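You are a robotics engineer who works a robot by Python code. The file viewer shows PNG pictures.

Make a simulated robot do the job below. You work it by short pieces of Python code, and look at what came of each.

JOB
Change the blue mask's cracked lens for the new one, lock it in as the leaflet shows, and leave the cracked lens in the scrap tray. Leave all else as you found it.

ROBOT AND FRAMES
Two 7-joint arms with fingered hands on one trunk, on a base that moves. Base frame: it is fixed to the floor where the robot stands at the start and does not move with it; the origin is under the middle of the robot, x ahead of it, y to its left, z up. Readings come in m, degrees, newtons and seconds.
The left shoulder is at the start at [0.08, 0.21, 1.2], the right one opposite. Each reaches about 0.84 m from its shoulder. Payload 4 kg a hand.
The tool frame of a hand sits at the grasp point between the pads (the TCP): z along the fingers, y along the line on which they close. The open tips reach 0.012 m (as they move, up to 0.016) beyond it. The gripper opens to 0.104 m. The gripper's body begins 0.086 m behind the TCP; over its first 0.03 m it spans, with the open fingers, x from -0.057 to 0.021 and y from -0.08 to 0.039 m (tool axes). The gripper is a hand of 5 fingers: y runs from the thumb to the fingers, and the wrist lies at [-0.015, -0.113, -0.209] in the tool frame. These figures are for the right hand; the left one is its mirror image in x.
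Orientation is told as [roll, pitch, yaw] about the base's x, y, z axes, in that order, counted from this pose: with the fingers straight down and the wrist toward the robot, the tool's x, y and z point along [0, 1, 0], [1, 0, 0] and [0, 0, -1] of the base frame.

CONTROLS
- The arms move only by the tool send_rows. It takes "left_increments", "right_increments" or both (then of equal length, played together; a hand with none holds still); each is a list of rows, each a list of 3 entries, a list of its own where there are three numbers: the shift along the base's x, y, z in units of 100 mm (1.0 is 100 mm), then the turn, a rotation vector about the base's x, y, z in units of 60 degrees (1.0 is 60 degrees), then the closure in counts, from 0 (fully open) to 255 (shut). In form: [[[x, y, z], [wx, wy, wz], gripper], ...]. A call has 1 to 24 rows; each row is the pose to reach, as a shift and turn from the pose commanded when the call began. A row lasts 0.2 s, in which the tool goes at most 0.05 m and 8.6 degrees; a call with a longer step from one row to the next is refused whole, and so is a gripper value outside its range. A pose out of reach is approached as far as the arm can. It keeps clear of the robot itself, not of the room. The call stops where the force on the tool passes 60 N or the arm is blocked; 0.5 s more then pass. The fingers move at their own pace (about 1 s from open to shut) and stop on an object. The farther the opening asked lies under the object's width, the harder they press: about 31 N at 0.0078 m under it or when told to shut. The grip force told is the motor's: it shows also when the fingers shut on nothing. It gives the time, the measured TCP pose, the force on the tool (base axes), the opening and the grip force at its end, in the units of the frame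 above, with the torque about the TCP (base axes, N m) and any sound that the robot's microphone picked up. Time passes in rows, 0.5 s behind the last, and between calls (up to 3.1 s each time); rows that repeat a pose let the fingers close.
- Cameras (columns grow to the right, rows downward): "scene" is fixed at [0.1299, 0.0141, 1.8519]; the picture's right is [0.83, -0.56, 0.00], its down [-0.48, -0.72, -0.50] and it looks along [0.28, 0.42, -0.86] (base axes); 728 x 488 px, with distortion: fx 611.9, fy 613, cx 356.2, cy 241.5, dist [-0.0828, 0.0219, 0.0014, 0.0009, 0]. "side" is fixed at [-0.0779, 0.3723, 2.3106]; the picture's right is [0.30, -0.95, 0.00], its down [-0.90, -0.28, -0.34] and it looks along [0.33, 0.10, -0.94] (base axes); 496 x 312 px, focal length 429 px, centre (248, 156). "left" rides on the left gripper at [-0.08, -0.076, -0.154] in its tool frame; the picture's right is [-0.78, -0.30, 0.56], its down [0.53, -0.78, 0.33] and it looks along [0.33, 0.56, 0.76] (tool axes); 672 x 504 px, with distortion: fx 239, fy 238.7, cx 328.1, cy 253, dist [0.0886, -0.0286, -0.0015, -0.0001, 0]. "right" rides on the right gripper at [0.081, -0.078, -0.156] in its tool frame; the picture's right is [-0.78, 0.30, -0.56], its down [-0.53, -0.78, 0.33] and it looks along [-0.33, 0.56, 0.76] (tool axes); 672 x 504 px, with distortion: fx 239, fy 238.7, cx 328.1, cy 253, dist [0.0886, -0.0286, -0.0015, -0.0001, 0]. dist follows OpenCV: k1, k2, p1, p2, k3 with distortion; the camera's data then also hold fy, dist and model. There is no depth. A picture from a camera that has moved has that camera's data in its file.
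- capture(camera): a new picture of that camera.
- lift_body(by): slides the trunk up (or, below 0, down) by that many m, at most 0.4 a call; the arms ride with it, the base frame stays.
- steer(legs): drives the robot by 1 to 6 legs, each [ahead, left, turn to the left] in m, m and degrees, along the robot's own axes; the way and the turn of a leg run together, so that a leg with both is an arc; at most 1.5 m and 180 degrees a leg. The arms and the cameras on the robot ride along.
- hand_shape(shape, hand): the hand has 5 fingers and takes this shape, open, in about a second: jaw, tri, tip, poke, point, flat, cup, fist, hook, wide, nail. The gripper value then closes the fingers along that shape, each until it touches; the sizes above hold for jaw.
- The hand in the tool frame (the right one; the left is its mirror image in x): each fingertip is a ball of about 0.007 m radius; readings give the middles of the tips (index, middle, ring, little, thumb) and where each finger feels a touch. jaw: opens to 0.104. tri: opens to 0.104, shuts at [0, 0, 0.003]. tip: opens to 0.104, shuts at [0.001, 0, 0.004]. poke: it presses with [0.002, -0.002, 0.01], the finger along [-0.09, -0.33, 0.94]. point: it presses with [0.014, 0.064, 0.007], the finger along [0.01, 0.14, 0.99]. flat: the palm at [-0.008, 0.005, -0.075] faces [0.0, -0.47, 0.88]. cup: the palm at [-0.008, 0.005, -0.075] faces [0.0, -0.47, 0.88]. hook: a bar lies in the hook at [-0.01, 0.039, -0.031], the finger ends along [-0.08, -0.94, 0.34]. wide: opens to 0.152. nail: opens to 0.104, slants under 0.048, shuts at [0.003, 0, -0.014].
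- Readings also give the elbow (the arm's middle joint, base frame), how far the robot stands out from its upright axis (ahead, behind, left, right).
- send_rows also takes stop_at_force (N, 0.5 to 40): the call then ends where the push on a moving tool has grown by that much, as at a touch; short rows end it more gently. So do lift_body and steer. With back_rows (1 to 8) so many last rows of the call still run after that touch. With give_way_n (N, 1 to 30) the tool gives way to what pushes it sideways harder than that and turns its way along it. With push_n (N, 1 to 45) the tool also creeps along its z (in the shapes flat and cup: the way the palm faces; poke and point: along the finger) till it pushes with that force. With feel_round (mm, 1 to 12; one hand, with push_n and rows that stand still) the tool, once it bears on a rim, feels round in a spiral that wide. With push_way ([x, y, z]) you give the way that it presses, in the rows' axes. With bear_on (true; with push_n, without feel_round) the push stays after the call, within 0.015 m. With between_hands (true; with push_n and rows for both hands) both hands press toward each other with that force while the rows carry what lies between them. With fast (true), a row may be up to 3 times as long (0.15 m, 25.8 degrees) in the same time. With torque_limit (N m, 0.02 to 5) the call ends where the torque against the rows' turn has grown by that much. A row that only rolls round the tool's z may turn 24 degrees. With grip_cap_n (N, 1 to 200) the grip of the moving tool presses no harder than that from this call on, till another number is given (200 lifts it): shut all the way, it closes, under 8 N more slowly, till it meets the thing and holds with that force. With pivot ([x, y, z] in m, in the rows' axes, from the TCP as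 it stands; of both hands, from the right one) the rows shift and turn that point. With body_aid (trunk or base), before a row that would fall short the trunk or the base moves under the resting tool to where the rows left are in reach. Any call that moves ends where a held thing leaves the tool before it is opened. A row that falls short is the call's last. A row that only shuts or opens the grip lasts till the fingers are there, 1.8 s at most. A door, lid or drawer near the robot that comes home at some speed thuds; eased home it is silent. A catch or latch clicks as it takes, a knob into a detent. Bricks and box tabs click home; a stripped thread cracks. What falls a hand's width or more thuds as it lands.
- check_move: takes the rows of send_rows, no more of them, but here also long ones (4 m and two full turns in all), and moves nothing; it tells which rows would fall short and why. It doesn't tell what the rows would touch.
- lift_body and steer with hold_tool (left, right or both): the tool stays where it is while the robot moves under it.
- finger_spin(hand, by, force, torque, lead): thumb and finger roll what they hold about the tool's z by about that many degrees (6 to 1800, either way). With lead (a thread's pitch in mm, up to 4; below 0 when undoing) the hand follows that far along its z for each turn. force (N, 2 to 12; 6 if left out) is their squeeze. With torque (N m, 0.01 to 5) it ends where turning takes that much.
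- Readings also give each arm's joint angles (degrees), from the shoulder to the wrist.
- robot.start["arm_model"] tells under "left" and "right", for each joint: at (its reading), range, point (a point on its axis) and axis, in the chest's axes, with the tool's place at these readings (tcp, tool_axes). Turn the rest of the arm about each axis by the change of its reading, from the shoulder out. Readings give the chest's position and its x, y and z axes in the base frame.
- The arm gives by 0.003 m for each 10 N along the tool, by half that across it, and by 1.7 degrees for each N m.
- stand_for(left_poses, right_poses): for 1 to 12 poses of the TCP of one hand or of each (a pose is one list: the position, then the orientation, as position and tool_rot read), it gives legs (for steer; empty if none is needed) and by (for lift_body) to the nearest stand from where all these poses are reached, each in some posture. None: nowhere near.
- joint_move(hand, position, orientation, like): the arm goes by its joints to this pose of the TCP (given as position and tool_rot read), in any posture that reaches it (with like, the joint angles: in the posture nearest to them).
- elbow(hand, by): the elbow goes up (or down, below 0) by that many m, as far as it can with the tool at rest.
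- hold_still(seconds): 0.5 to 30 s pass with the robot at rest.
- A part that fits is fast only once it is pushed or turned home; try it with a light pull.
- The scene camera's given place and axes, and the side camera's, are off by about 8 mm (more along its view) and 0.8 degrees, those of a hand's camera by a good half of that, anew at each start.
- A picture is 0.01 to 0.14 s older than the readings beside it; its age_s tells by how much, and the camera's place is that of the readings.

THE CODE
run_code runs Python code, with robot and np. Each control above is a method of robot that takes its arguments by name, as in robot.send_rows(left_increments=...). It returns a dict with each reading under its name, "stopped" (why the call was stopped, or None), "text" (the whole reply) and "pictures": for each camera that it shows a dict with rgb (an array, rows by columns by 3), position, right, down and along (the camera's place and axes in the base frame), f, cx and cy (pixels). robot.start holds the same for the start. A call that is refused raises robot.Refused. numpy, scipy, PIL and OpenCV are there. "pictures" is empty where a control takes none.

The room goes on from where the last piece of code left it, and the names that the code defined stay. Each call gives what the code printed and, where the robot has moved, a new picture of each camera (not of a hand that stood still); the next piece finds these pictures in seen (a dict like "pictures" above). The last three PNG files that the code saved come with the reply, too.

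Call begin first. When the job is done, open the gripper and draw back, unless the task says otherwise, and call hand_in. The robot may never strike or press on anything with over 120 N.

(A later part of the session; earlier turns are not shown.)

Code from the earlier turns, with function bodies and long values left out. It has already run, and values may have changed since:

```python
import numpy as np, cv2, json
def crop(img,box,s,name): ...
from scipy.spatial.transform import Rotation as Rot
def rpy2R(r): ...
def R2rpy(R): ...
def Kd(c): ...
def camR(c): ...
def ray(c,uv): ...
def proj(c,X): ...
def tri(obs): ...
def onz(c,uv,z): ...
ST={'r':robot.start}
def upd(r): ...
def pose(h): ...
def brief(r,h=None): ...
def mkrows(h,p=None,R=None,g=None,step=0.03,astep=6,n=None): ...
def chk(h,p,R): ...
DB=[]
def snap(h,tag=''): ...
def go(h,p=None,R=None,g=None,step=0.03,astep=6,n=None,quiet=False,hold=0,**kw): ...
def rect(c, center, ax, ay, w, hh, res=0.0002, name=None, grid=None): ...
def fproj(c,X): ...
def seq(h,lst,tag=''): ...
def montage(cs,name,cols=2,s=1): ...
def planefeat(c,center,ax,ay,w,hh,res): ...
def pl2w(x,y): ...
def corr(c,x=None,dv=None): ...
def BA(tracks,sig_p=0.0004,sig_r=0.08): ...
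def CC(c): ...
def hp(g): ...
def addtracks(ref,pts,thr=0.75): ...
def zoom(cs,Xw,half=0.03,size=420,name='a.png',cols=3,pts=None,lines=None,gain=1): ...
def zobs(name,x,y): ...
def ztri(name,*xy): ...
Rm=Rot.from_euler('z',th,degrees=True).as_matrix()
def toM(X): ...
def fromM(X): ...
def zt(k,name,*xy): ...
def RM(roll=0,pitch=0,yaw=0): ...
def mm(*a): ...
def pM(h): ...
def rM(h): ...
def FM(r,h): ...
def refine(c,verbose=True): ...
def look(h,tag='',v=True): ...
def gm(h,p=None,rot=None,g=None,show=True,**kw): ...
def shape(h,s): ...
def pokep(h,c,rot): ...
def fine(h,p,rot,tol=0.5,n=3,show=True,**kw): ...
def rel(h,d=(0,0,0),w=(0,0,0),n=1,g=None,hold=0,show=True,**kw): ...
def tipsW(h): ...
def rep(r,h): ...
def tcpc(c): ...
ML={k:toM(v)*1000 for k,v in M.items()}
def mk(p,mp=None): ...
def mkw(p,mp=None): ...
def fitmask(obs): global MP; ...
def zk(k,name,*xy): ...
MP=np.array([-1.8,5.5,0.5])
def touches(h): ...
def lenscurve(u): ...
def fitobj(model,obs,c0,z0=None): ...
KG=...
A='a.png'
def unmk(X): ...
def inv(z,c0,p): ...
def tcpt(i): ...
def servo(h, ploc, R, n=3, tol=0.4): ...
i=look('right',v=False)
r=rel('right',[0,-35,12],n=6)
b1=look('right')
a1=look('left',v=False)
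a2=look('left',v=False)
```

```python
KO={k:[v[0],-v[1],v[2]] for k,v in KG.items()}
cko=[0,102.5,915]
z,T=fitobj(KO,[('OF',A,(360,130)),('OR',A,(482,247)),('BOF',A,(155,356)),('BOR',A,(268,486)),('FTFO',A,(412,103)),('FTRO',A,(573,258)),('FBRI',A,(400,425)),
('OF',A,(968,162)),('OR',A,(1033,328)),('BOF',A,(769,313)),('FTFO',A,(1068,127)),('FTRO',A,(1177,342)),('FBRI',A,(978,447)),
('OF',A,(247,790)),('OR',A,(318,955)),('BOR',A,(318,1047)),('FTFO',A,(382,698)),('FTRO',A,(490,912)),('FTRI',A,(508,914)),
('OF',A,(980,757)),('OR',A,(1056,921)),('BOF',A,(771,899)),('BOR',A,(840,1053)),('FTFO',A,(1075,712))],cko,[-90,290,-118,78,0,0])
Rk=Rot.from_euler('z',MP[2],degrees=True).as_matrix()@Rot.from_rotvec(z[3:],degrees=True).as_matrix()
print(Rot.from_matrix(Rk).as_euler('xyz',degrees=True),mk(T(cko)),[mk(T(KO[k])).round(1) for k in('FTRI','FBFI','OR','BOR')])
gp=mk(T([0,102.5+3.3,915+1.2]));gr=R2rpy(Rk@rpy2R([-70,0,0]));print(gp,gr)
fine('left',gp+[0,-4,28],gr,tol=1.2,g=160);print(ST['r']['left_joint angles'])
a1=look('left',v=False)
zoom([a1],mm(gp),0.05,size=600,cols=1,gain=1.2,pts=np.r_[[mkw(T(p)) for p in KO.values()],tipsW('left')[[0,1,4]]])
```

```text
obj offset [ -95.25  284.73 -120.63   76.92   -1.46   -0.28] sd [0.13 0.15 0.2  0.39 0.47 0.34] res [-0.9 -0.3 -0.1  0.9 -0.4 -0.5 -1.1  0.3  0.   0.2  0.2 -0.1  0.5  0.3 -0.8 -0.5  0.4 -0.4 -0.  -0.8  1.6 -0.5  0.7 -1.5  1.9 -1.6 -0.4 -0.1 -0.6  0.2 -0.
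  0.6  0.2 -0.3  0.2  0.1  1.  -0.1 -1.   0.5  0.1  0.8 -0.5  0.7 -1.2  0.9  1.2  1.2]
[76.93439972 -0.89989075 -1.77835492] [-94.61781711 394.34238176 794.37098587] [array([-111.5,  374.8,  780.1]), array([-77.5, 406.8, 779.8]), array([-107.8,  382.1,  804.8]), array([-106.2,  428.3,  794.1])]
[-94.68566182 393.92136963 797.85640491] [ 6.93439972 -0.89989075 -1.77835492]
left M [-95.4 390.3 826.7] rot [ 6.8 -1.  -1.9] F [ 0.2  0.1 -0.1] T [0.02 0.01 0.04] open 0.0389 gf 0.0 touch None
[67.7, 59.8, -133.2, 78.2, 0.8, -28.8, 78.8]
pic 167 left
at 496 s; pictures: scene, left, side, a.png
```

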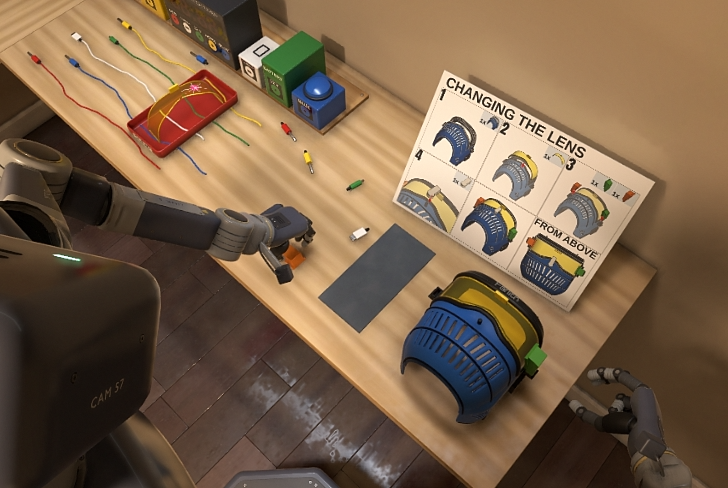

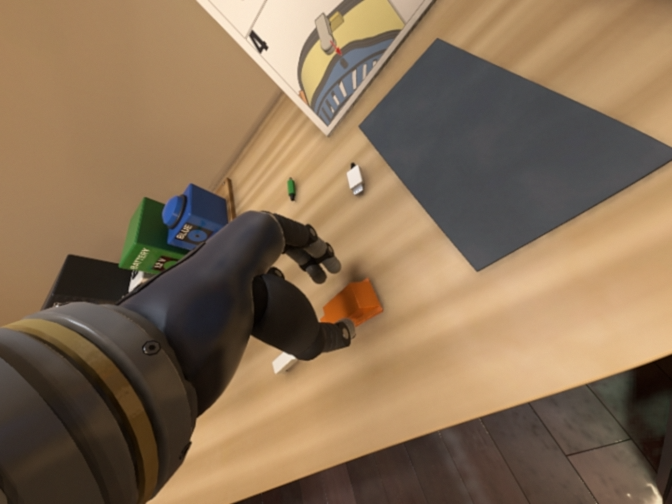

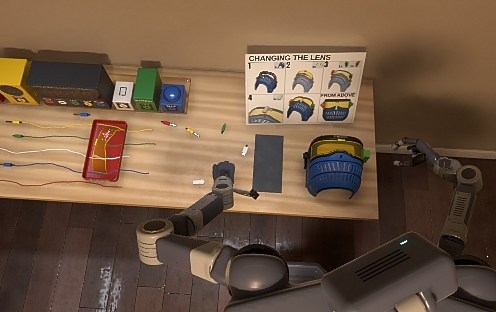

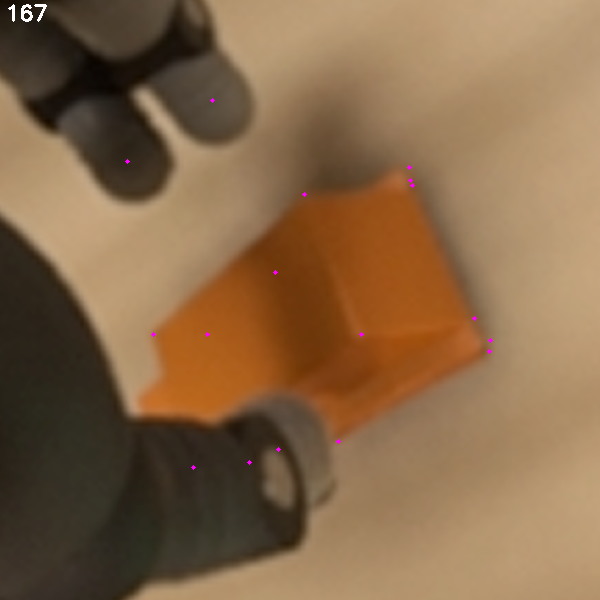

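```python
r=gm('left',gp+[0,0,0.7],gr,step=0.003,stop_at_force=2.5)
r=rel('left',g=255,hold=4,grip_cap_n=12);print(touches('left'),r['left_fingertips'])
a1=look('left',v=False)
r=rel('left',[0,0,25],n=8,hold=1)
a2=look('left',v=False)
if r['left_opening']>0.012:
    gm('left',[-80,330,960],gr,show=False)
    r=gm('left',[-20,220,1010],[-70,0,0],astep=5);print(r['left_joint angles'])
a3=look('left')
montage([DB[k]['rgb'][245:365,280:400] for k in (a1,a2,a3)],'a.png',3,4.5)
```

```text
left M [-94.2 395.8 798.4] rot [ 7.1 -0.9 -1.5] F [-0.4 -0.1 -0.1] T [ 0.   -0.02 -0.02] open 0.0389 gf 0.0 touch None
left M [-94.  395.4 798. ] rot [ 7.1 -0.9 -1.5] F [-0.   0.1  0.4] T [-0.02 -0.01 -0.03] open 0.0193 gf 11.6 touch [1, 1, 0, 0, 1]
[[-80.9, 387.9, 792.3], [-83.1, 403.2, 795.2], None, None, [-107.6, 396.8, 794.6]] [[-0.0078, 0.0171, 0.0044], [0.0077, 0.0161, 0.0043], [0.0249, -0.0063, -0.0646], [0.0358, -0.0066, -0.0685], [-0.0004, -0.0191, 0.003]]
pic 168 left 
left M [-95.4 394.5 822.2] rot [ 7.2 -0.9 -1.6] F [-0.   0.7  0.3] T [ 0.03  0.01 -0.01] open 0.0193 gf 11.5 touch [1, 1, 0, 0, 1]
pic 169 left 
left M [ -19.8  217.9 1010.6] rot [-70.4  -0.2  -0.1] F [ 0.  -0.7  0.1] T [ 0.01  0.01 -0.04] open 0.0191 gf 12.4 touch [1, 1, 0, 0, 1]
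[54.7, 69.7, -132.1, 66.7, 35.5, 39.1, 110.8]
pic 170 left 
refine n 70 px before 0.8201103171764259 shift M mm [-0.9 -1.3  0.5] deg [-0.01 -0.05  0.05]
at 508 s; pictures: scene, left, side, a.png
```

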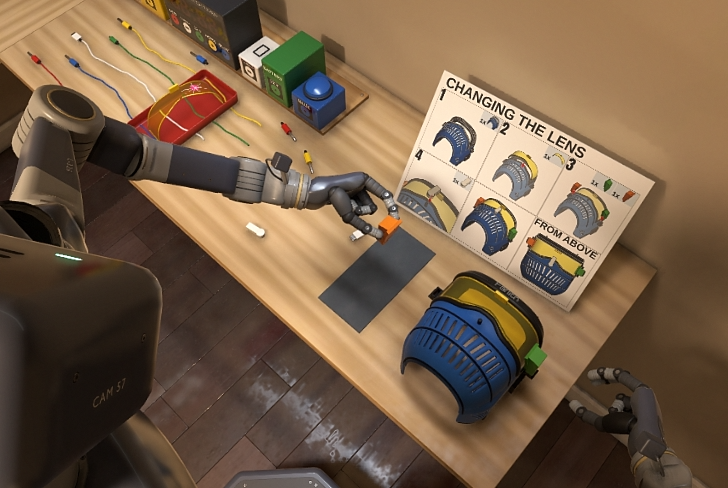

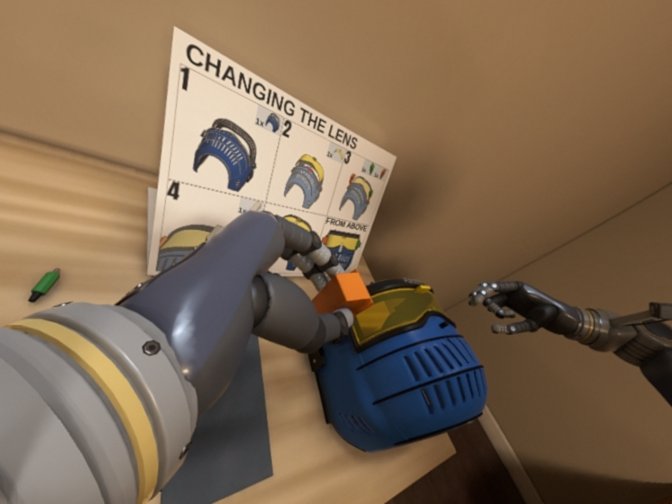

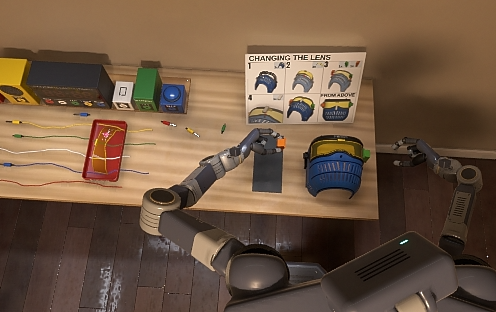

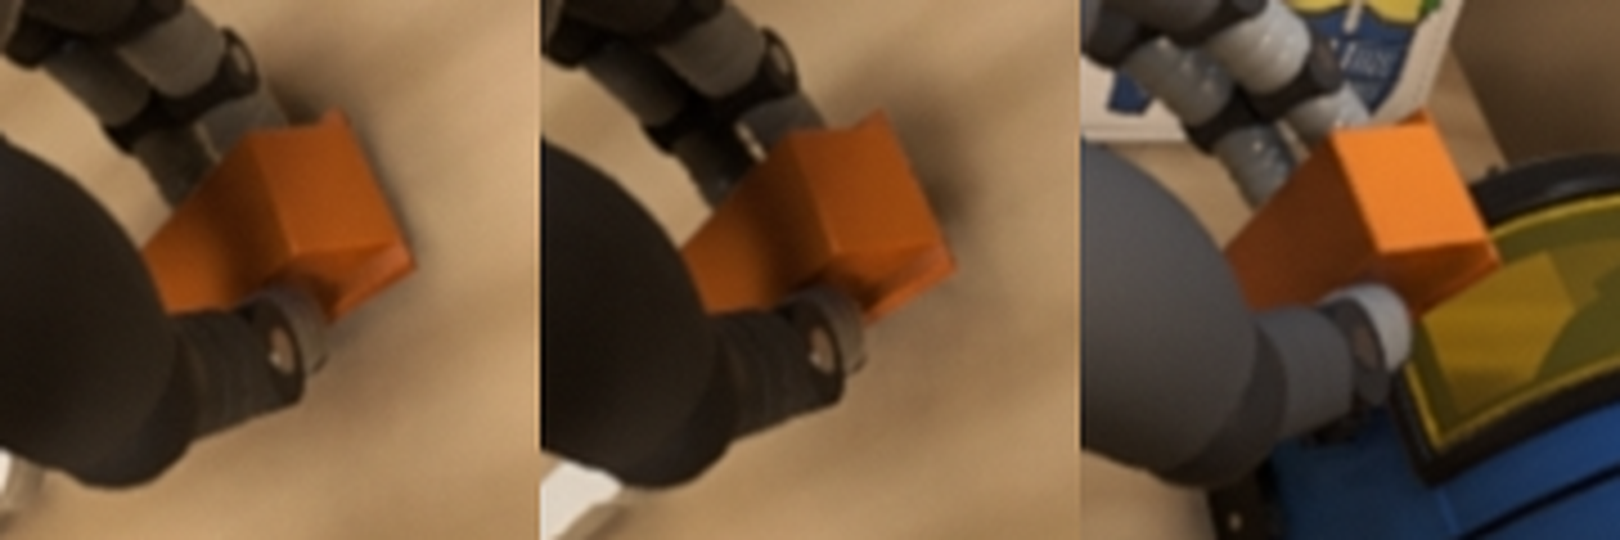

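```python
r=rel('left',hold=2,grip_cap_n=16,show=False)
gm('left',[-15,230,945],[-50,0,0],show=False,hold=2);s1=look('left')
gm('left',[-10,190,1030],[-70,0,0],show=False)
gm('right',[0,-60,1060],[10,0,0],show=False)
gm('right',[30,25,1030],[0,0,0],show=False,hold=2);s2=look('right')
gm('right',[20,0,1040],[0,-50,10],show=False)
gm('left',[-20,130,1075],[-70,0,0],show=False,hold=2)
gm('right',[20,10,1030],[0,-52,5],show=False,hold=2);b1=look('right');a1=look('left')
gm('right',[15,0,1030],[0,-50,35],show=False,hold=2);b2=look('right');a2=look('left')
zoom([b1,b2,a1],mm(-20,125,1060),0.045,size=640,cols=3,gain=1.5)
zoom([s1,s2],mkw([0,103,881]),0.025,size=450,cols=2,gain=2.2,name='b.png',pts=[mkw(ML[k]) for k in ['sOF','sIF','sOR','sIR']])
zoom([s2,164],mkw([-35,0,978]),0.02,size=400,cols=2,gain=1.8,name='c.png',pts=[mkw(ML['peg'])])
```

```text
pic 171 left 
refine n 86 px before 0.5538033888623606 shift M mm [-0.9 -0.9  1.2] deg [ 0.03 -0.07 -0.01]
pic 172 right 
refine n 72 px before 0.27467364654140763 shift M mm [-0.4  0.4  0. ] deg [ 0.05 -0.04 -0.  ]
pic 173 right 
refine n 72 px before 0.46578959890268695 shift M mm [-0.3  1.   0.9] deg [0.   0.01 0.06]
pic 174 left 
refine n 48 px before 1.0185276228556848 shift M mm [-0.5 -2.1  0.9] deg [ 0.03 -0.01  0.01]
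pic 175 right 
refine n 53 px before 0.20846296643889617 shift M mm [-0.2  0.1  0.7] deg [-0.1  -0.07  0.04]
pic 176 left 
refine n 48 px before 0.4874206655616263 shift M mm [-0.6 -0.5  0.1] deg [ 0.05 -0.04 -0.  ]
at 522 s; pictures: scene, right, left, side, a.png, b.png, c.png
```

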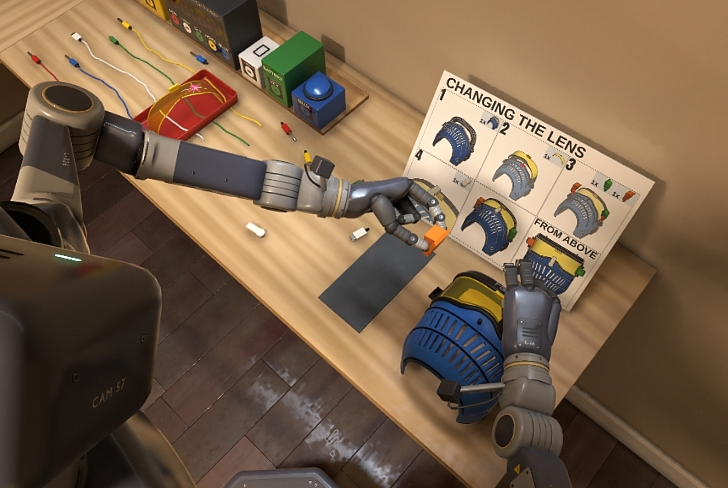

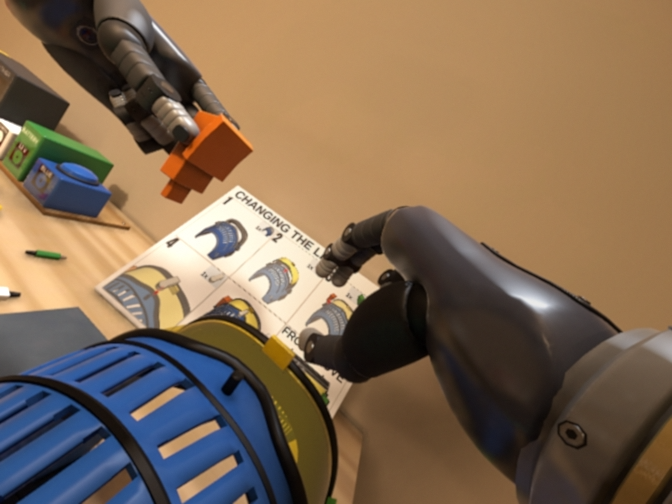

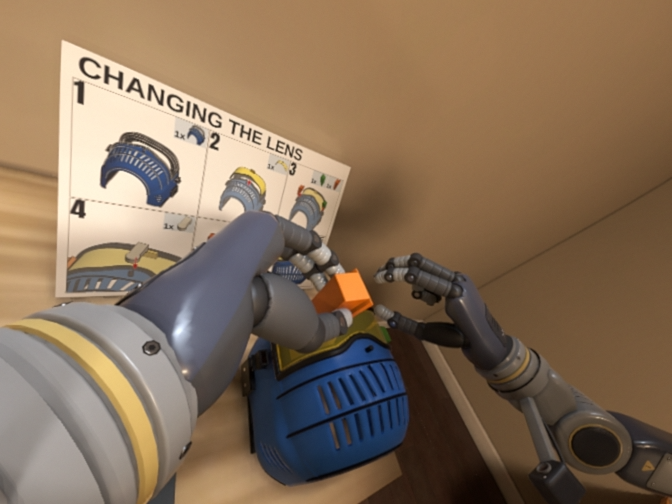

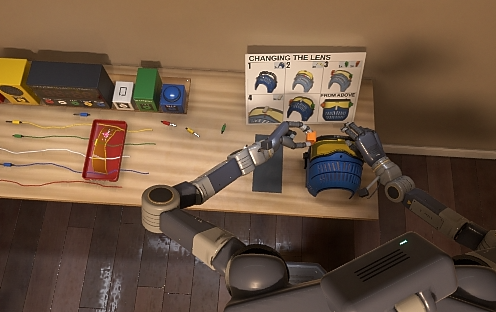

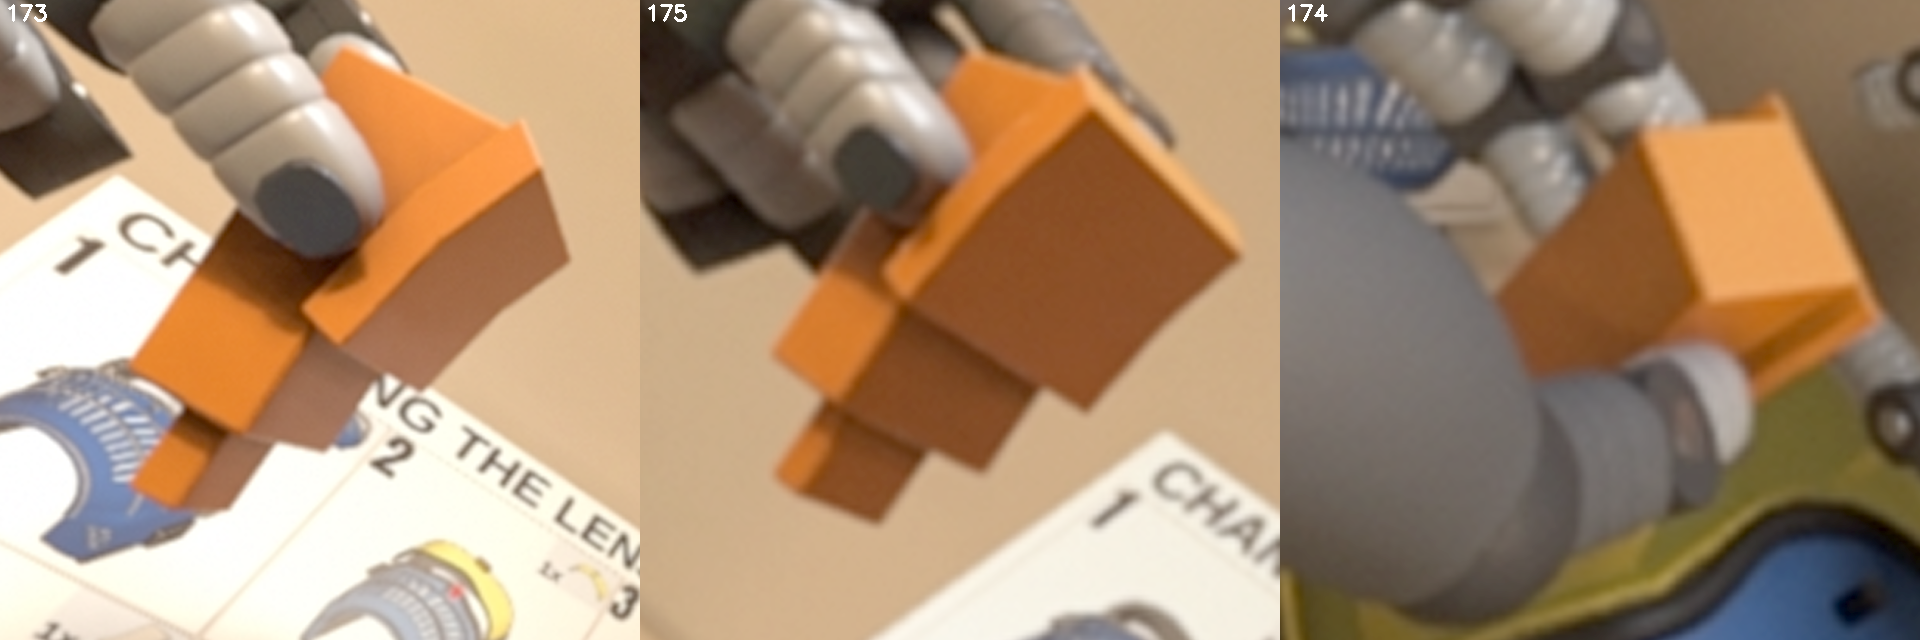

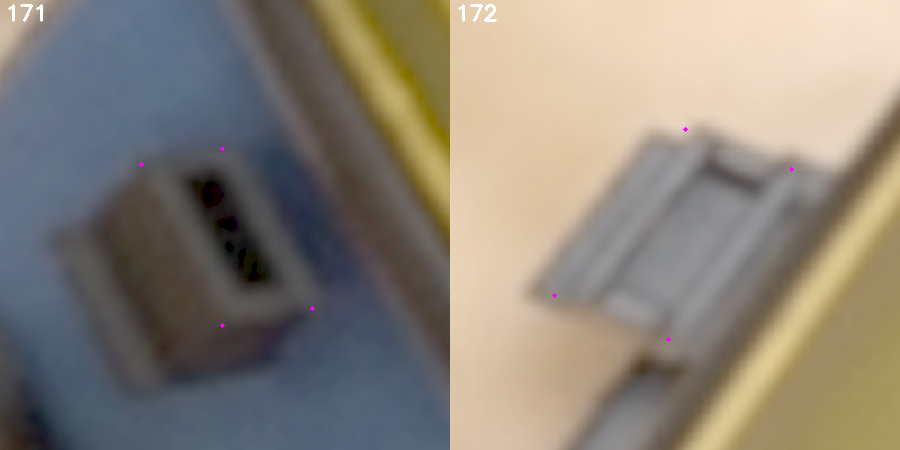

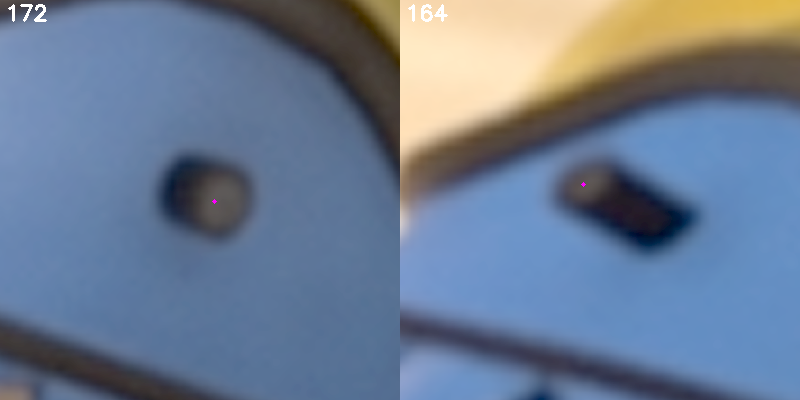

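```python
fitmask([('sOF','b.png',(149,163)),('sIF','b.png',(229,146)),('sIR','b.png',(319,306)),('sOR','b.png',(231,323)),('sOF','b.png',(700,127)),('sIF','b.png',(797,168)),('sOR','b.png',(573,297)),('sIR','b.png',(676,342)),('peg','c.png',(221,203)),('peg','c.png',(587,184))])
KO2=dict(KO);KO2.update({'TOR':[-7,106.1,868.8],'TIR':[-7,100.8,868.8],'TIF':[7,100.8,868.8],'BIR':[-12.6,96.7,882.6],'BIF':[12.6,96.7,882.6]})
ck=[0,103.45,868.8]
z,T=fitobj(KO2,[('OR',A,(343,48)),('FTRO',A,(524,120)),('FTRI',A,(541,168)),('FTFI',A,(571,259)),('FBRI',A,(337,345)),('FBFI',A,(417,391)),('BOR',A,(131,367)),('BIR',A,(243,436)),('BIF',A,(331,448)),('TOR',A,(130,486)),('TIR',A,(170,508)),('TIF',A,(226,512)),
('OR',A,(972,52)),('FTRO',A,(1082,63)),('FTRI',A,(1090,104)),('FTFI',A,(1243,256)),('FBRI',A,(909,303)),('FBFI',A,(1086,412)),('BOR',A,(772,355)),('BIR',A,(839,403)),('BIF',A,(983,472)),('TOR',A,(773,476)),('TIR',A,(799,492)),('TIF',A,(880,524)),
('OF',A,(1643,129)),('OR',A,(1710,302)),('IR',A,(1856,287)),('FTFO',A,(1776,92))],ck,[-16,15,158,0,0,0])
for k,o in [('TOR',[(130,486),(773,476)]),('TIR',[(170,508),(799,492)]),('TIF',[(226,512),(880,524)])]:
    X,e=ztri(A,*o);print(k,inv(z,ck,unmk(X)).round(1),unmk(X).round(1),e)
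for i in (a1,a2): print(unmk(tcpt(i)[0]).round(1),R2rpy(Rm.T@tcpt(i)[1]).round(2))
tcl=(unmk(tcpt(a1)[0])+unmk(tcpt(a2)[0]))/2
seatO=inv(z,ck,tcl);Ro=Rot.from_rotvec(Rm@z[3:],degrees=True).inv().as_matrix()@tcpt(a2)[1]
print('seat TCP',seatO,R2rpy(Rm.T@Ro))
```

```text
mask pose [-4.31  4.99 -0.9 ] res [-0.1 -0.2 -0.1 -0.1 -0.1 -0.2 -0.2 -0.1 -0.4  0.4  0.6  0.3 -0.8 -0.1  0.3 -0.2  0.1  0.1  0.2  0.2]
obj offset [-19.33  17.01 160.14  -1.42   1.64   0.3 ] sd [0.21 0.15 0.07 0.16 0.22 0.3 ] res [-1.8 -3.   0.8  0.5 -1.2 -0.3 -0.8  0.   3.   1.2  3.2  1.3 -1.8  0.4 -0.3 -0.6 -0.9  1.7  0.  -1.1  1.3 -0.5  2.3 -0.9 -1.8 -0.3  0.5  1.3 -0.2  0.6 -1.
 -0.   0.3  0.1  0.6  0.6 -0.9  0.1 -0.6  0.1  0.4  0.8 -0.5 -0.9 -0.5 -0.2  0.8  0.3  0.4 -0.3  0.1 -1.   0.6 -1.7  1.1  0.3]
TOR [ -6.3 106.2 868.2] [ -25.7  123.2 1028.5] [[0.1, -0.1], [-0.1, 0.1]]
TIR [ -6.2 101.4 868.4] [ -25.6  118.3 1028.8] [[0.5, -0.5], [-0.3, 0.3]]
TIF [  6.4 101.  868.4] [ -12.9  118.1 1028.4] [[0.5, -0.6], [-0.3, 0.3]]
[ -17.2  125.9 1073.9] [-70.16   0.1   -0.05]
[ -18.1  125.3 1074.2] [-70.12   0.03  -0.06]
seat TCP [  0.37214097 107.46774766 914.0509403 ] [-68.69891192  -1.60396733  -0.37390013]
at 522 s; pictures: none, as the robot has not moved
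```

```python
gm('right',[-20,-120,1070],[0,-30,30],show=False)
go('left',mkw(seatO+[0,6,55]),Ro,quiet=True,step=0.02)
go('left',mkw(seatO+[0,0,22]),Ro,quiet=True,step=0.008,hold=1)
i0=servo('left',seatO+[0,0.2,17.5],Ro)
print(ST['r']['left_joint angles'])
r=rel('left',[0,0,-13],n=20,stop_at_force=2.5)
i=look('left',v=False);print(unmk(tcpt(i)[0]).round(1),'seat',seatO.round(1))
r=upd(robot.hold_still(seconds=0.6));rep(r,'left')
montage([DB[k]['rgb'][245:365,280:400] for k in (a2,i0,i)],'a.png',3,4.5)
```

```text
pic 177 left 
servo err [-0.1 -0.5 -3.9] [-0.03 -0.11  0.26] refined
pic 178 left 
servo err [ 0.5 -0.1 -0.3] [-0.37  0.23 -0.22] refined
pic 179 left 
servo err [-0.5 -0.2 -0.3] [0.33 0.07 0.21] refined
pic 180 left 
servo err [0.3 0.5 0.3] [-0.03 -0.33 -0.22] refined
[38.7, 52.7, -120.8, 52.2, 34.6, 32.5, 102.4]
left M [ -3.2 112.5 927.4] rot [-68.7  -1.3  -0. ] F [-1.5 -0.1  0.7] T [-0.01  0.01  0.02] open 0.019 gf 16.2 touch [1, 1, 0, 0, 1]
  STOPPED stopped in row 9 (left hand): the force on the tool changed by as much as was asked; the commanded pose now li
pic 181 left 
[ -0.2 107.5 927.9] seat [  0.4 107.5 914.1]
left M [ -3.1 112.4 927.4] rot [-68.7  -1.3  -0. ] F [-0.3  0.2  1.8] T [-0.02 -0.01  0.  ] open 0.019 gf 15.5 touch [1, 1, 0, 0, 1]
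at 532 s; pictures: scene, right, left, side, a.png
```

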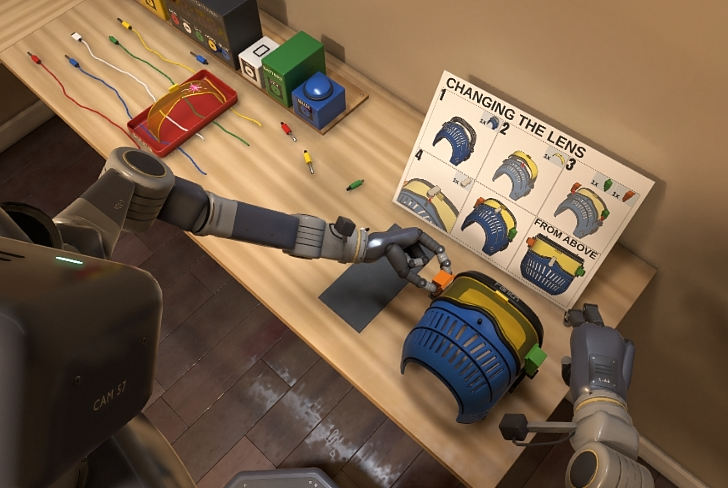

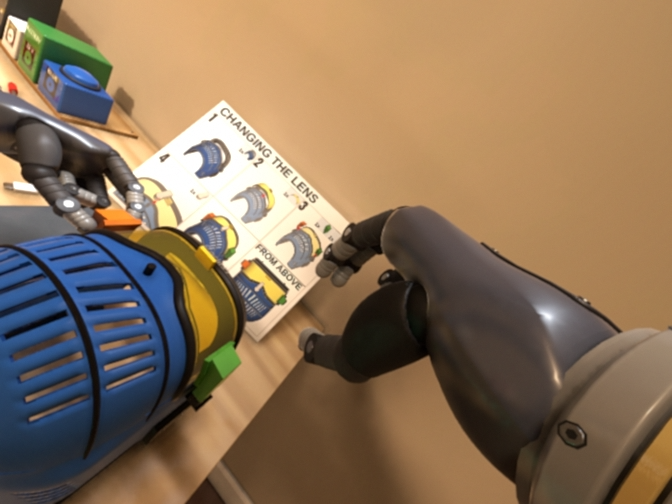

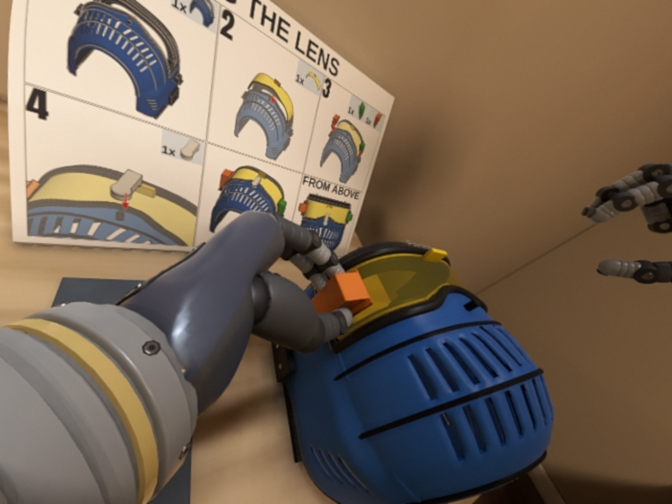

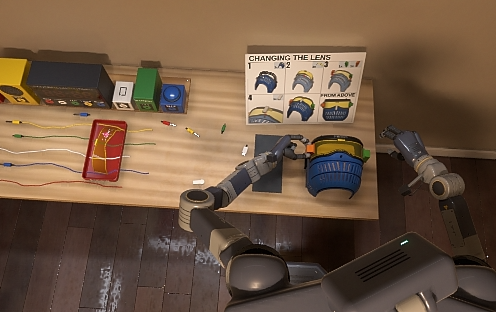

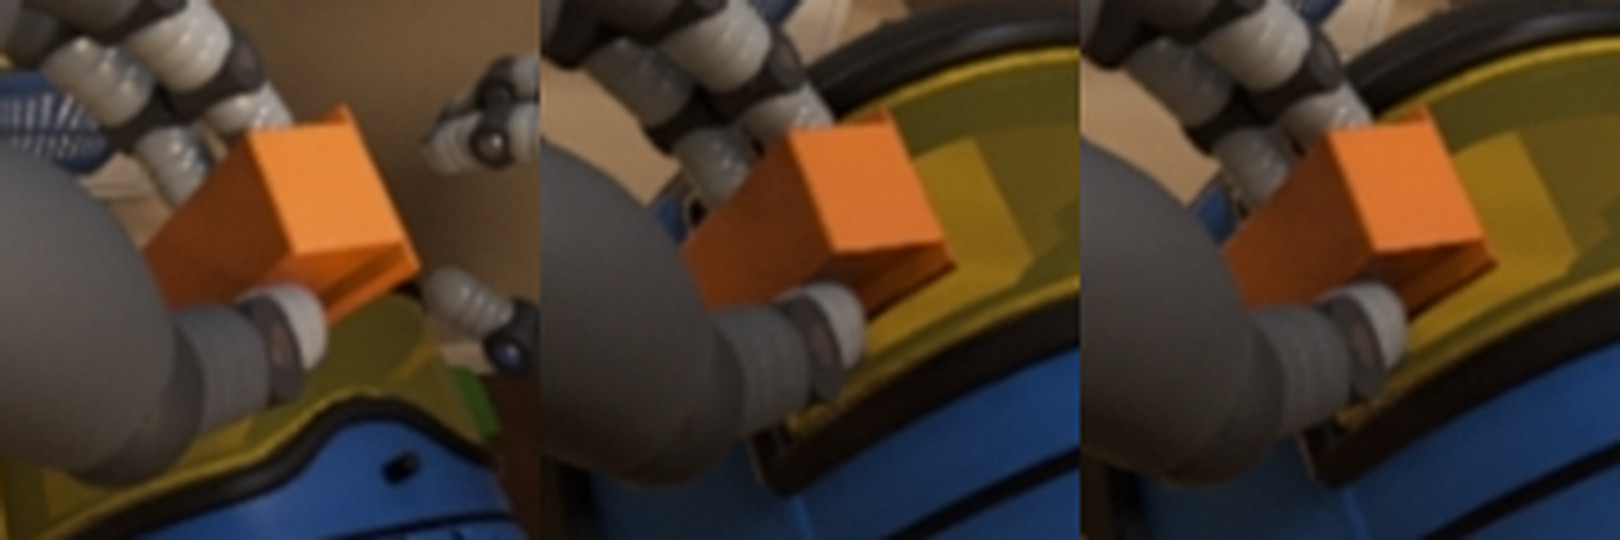

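```python
cur=np.zeros(2);inside=False
for off in [(-0.9,0),(-0.3,0.9),(-0.3,-0.9),(0.9,0),(-1.2,0.9),(-1.2,-0.9),(0.9,0.9),(0.9,-0.9),(-1.8,0)]:
    rel('left',[0,0,2.5],n=1,hold=1,show=False)
    d=np.array(off)-cur;cur=np.array(off,float)
    rel('left',[d[0],d[1],0],hold=1,show=False)
    r=rel('left',[0,0,-7],n=12,stop_at_force=2.5)
    i=look('left',v=False);q=unmk(tcpt(i)[0]);print(off,q.round(1))
    if q[2]<925.5: inside=True;break
print(inside)
montage([DB[k]['rgb'][245:365,280:400] for k in (a2,i0,i)],'a.png',3,4.5)
```

```text
left M [ -2.4 111.1 928.4] rot [-68.6  -1.3  -0. ] F [-0.5  0.1 -0.1] T [0.02 0.01 0.02] open 0.019 gf 15.9 touch [1, 1, 0, 0, 1]
  STOPPED stopped in row 6 (left hand): the force on the tool changed by as much as was asked; the commanded pose now li
pic 182 left 
(-0.9, 0) [ -1.3 107.1 928.2]
left M [ -2.7 113.4 928.3] rot [-68.6  -1.3  -0. ] F [-1.3  0.9  0.5] T [-0.01  0.05  0.  ] open 0.0189 gf 16.0 touch [1, 1, 0, 0, 1]
  STOPPED stopped in row 9 (left hand): the force on the tool changed by as much as was asked; the commanded pose now li
pic 183 left 
(-0.3, 0.9) [ -0.7 108.  927.7]
left M [ -3.1 110.7 928.6] rot [-68.6  -1.2  -0.1] F [-0.7  0.3  0.7] T [-0.01  0.   -0.02] open 0.0192 gf 15.9 touch [1, 1, 0, 0, 1]
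  STOPPED stopped in row 7 (left hand): the force on the tool changed by as much as was asked; the commanded pose now li
pic 184 left 
(-0.3, -0.9) [ -1.4 106.2 928.1]
left M [ -2.  111.6 925.1] rot [-68.7  -1.4  -0. ] F [ 0.4 -0.2 -0.5] T [ 0.03 -0.04  0.03] open 0.0195 gf 16.2 touch [1, 1, 0, 0, 1]
pic 185 left 
(0.9, 0) [  0.4 107.4 924.4]
True
at 545 s; pictures: scene, left, side, a.png
```

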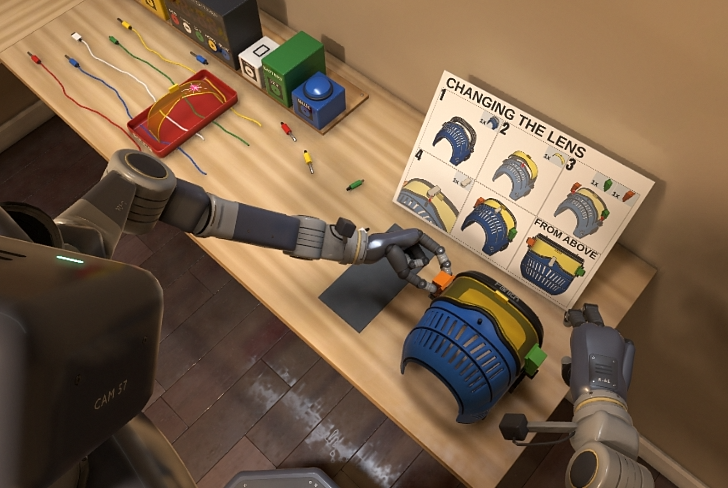

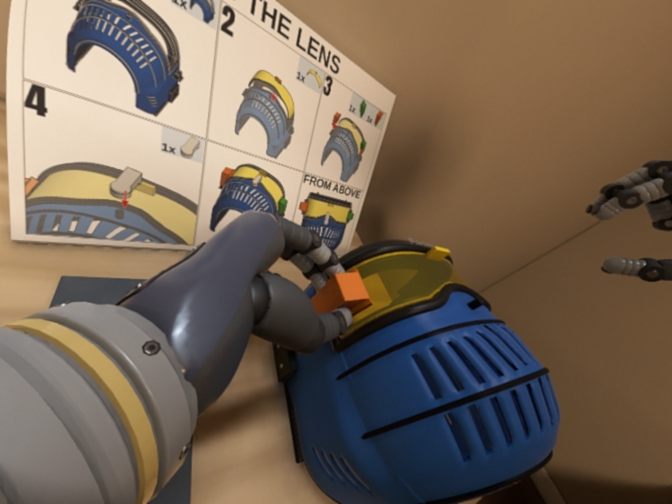

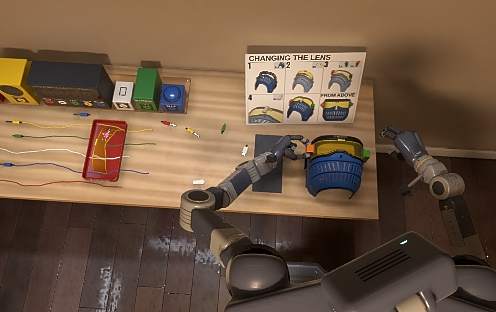

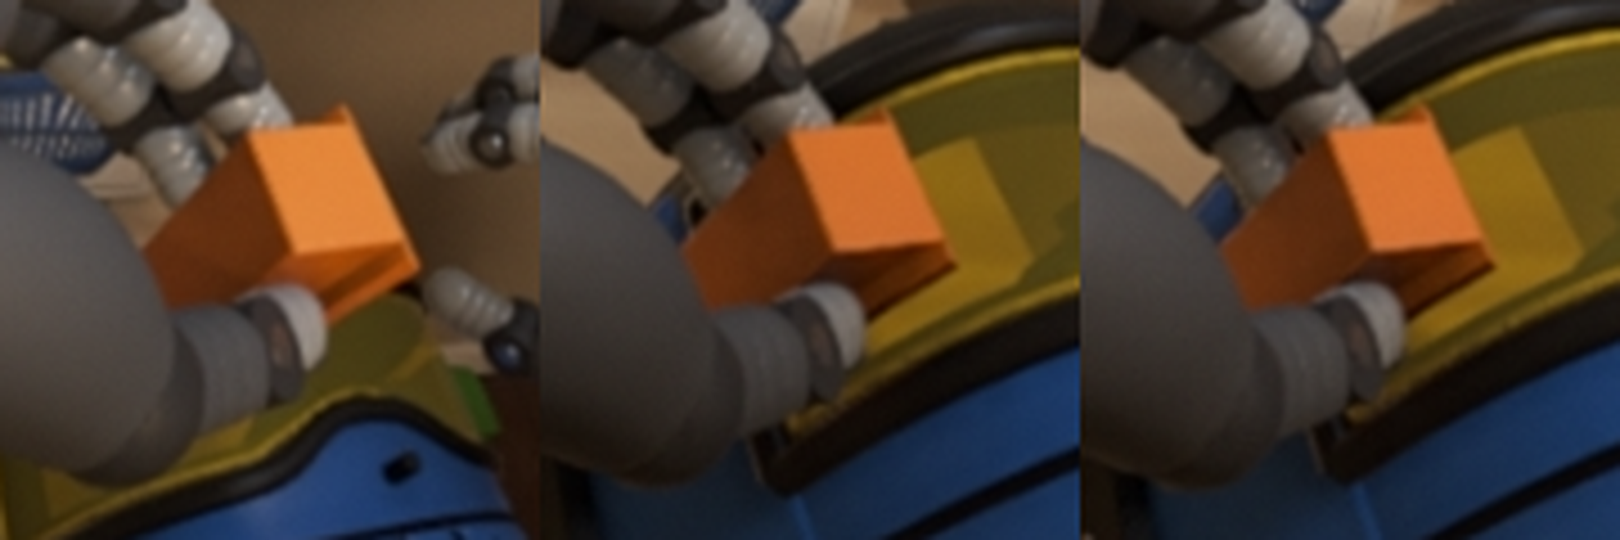

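```python
import inspect
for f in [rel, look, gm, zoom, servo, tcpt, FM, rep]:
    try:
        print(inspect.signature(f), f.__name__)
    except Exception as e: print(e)
i=look('left')
print(unmk(tcpt(i)[0]), pM('left'), rM('left'))
print(ST['r']['text'])
```

```text
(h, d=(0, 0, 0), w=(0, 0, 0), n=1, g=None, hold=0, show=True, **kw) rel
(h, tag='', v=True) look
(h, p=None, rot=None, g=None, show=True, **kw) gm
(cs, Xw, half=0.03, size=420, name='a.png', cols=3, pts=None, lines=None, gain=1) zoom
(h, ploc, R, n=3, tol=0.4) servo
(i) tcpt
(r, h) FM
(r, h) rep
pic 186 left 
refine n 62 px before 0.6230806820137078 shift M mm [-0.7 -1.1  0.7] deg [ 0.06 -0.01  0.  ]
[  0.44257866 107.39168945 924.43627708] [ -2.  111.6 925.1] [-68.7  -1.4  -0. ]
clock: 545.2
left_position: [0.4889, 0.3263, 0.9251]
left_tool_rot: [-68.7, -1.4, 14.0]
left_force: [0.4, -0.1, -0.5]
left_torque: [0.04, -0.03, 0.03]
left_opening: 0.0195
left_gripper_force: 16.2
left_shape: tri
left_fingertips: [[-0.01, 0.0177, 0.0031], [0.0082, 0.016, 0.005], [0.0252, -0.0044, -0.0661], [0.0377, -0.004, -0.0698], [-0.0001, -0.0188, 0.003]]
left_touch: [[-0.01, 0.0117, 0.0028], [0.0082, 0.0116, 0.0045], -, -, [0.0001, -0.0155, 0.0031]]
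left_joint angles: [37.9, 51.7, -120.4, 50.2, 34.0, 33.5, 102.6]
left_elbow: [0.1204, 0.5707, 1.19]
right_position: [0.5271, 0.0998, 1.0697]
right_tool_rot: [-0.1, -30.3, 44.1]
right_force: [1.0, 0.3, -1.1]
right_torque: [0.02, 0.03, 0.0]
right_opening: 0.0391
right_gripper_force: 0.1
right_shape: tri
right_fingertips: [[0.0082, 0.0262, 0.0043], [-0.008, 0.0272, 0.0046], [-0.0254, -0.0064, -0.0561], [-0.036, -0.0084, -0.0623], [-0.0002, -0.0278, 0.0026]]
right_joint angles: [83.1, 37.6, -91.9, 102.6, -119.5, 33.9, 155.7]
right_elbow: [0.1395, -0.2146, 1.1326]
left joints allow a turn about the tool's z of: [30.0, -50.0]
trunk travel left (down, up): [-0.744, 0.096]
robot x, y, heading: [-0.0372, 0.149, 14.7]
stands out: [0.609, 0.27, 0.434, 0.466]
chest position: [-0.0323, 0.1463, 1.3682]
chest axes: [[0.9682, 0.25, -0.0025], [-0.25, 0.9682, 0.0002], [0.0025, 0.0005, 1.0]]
at 545 s; pictures: none, as the robot has not moved
```

```python
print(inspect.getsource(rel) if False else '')
r=rel('left',[0,0,-7],n=4,hold=2,stop_at_force=4)
print(r.get('stopped'), r.get('heard'))
print([k for k in r.keys()])
i=look('left'); print(unmk(tcpt(i)[0]))
```

```text
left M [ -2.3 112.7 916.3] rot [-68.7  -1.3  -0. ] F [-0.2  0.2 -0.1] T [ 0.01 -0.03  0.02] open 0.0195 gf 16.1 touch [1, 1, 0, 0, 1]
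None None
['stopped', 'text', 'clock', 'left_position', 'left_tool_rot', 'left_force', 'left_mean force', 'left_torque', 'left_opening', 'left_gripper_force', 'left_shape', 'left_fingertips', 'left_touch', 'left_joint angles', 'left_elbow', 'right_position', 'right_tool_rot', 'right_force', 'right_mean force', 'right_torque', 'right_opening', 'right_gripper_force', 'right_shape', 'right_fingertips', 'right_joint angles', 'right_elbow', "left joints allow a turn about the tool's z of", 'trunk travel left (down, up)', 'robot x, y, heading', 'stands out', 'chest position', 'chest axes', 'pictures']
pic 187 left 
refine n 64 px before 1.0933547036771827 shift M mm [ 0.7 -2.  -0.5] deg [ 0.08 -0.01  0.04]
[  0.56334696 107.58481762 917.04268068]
at 547 s; pictures: scene, left, side
```

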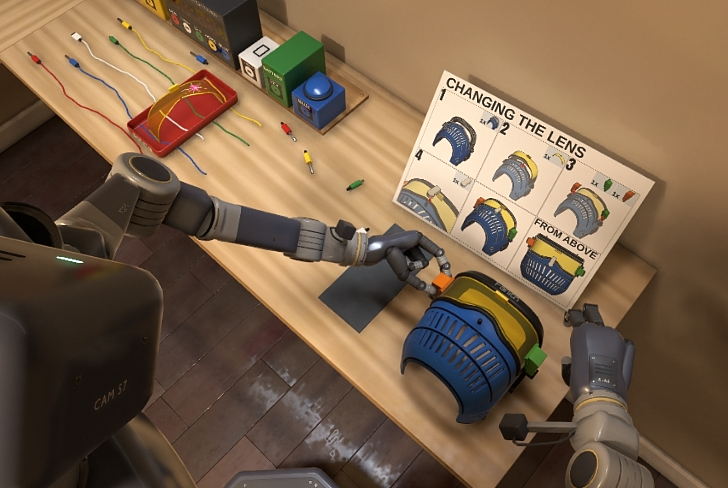

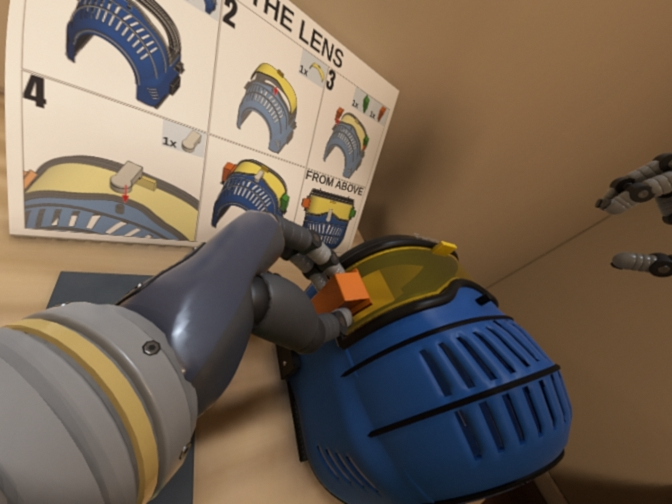

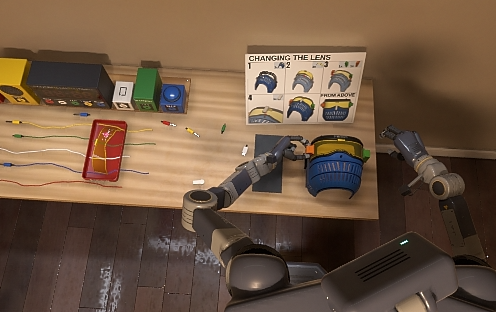

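```python
for k in range(10):
    r=rel('left',[0,0,-1.3],hold=2)
    F=FM(r,'left')
    print(k, r.get('heard'), r.get('left_mean force'))
    if r.get('heard') or np.linalg.norm(F)>14: break
i=look('left'); print(unmk(tcpt(i)[0]))
```

```text
left M [ -2.4 112.8 914.9] rot [-68.6  -1.4  -0.1] F [ 0.6  0.2 -0.1] T [ 0.   -0.02  0.  ] open 0.0195 gf 16.2 touch [1, 1, 0, 0, 1]
0 None [0.54, 0.37, -0.06]
left M [ -2.1 112.6 914.5] rot [-68.7  -1.4  -0. ] F [ 1.1  0.2 -0.1] T [ 0.02 -0.07  0.  ] open 0.0195 gf 16.0 touch [1, 1, 0, 0, 1]
1 None [1.03, 0.45, -0.11]
left M [ -3.  112.8 914.3] rot [-68.8  -1.4  -0.1] F [-0.1  0.2  2.1] T [-0.02 -0.05 -0.01] open 0.0195 gf 15.9 touch [1, 1, 0, 0, 1]
2 None [-0.18, 0.2, 2.11]
left M [ -2.7 112.4 914.2] rot [-69.   -1.5  -0. ] F [0.2 0.4 6.3] T [ 0.   -0.06  0.  ] open 0.0194 gf 15.9 touch [1, 1, 0, 0, 1]
   {'heard': 'snap'}
3 snap [0.11, 0.48, 6.32]
pic 188 left 
refine n 62 px before 0.3755141470496655 shift M mm [-0.4 -0.7  0.4] deg [ 0.03  0.02 -0.  ]
[  0.83623342 107.54308128 913.7378516 ]
at 549 s; pictures: scene, left, side
```

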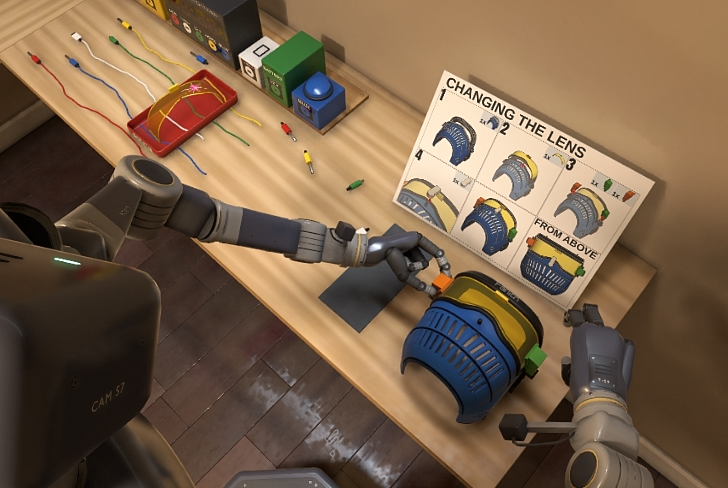

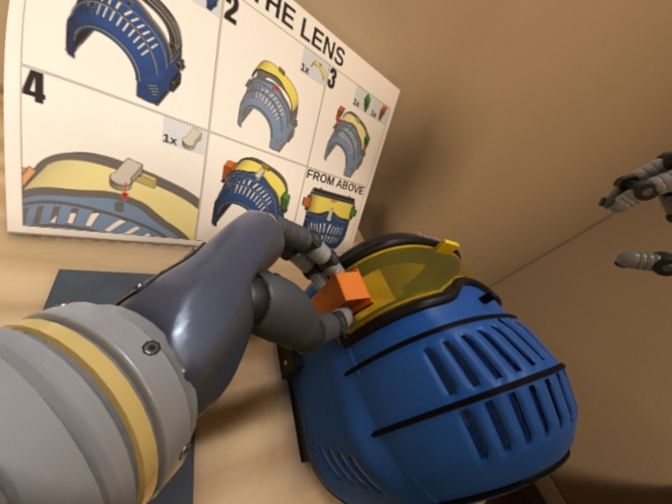

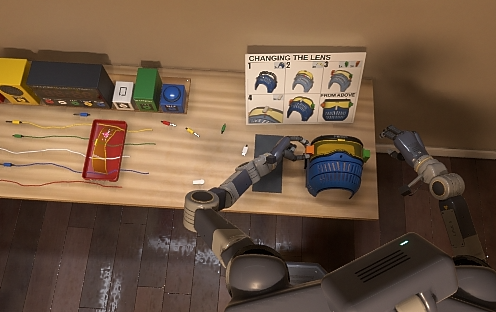

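```python
tot=0
for k in range(8):
    r=rel('left',[0,0,1.2],hold=2); tot+=1.2
    mf=r.get('left_mean force')
    print(k, r.get('heard'), mf)
    if mf[2]<-1.1: break
i=look('left'); print(unmk(tcpt(i)[0]), tot)
```

```text
left M [ -2.8 112.5 914.5] rot [-68.8  -1.4  -0.1] F [0.1 0.3 3.8] T [-0.01 -0.03 -0.02] open 0.0194 gf 16.5 touch [1, 1, 0, 0, 1]
0 None [0.05, 0.31, 3.79]
left M [ -2.8 112.4 914.6] rot [-68.8  -1.4  -0.1] F [1.3 0.8 2.5] T [ 0.01 -0.02 -0.01] open 0.0194 gf 16.0 touch [1, 1, 0, 0, 1]
1 None [1.09, 1.05, 2.46]
left M [ -1.6 112.6 914.1] rot [-68.6  -1.3  -0.1] F [ 1.5 -0.1  0.3] T [ 0.   -0.02 -0.01] open 0.0196 gf 15.7 touch [1, 1, 0, 0, 1]
2 None [1.5, 0.25, 0.29]
left M [ -1.1 111.9 915.6] rot [-68.6  -1.3  -0.1] F [-0.3  0.  -1.7] T [-0.01  0.01 -0.04] open 0.0196 gf 16.3 touch [1, 1, 0, 0, 1]
3 None [-0.27, -0.02, -1.71]
pic 189 left 
refine n 62 px before 0.45537824736040755 shift M mm [-0.4  0.8  1.2] deg [ 0.05 -0.04  0.02]
[  0.5268768  107.27568208 914.95669524] 4.8
at 552 s; pictures: scene, side
```

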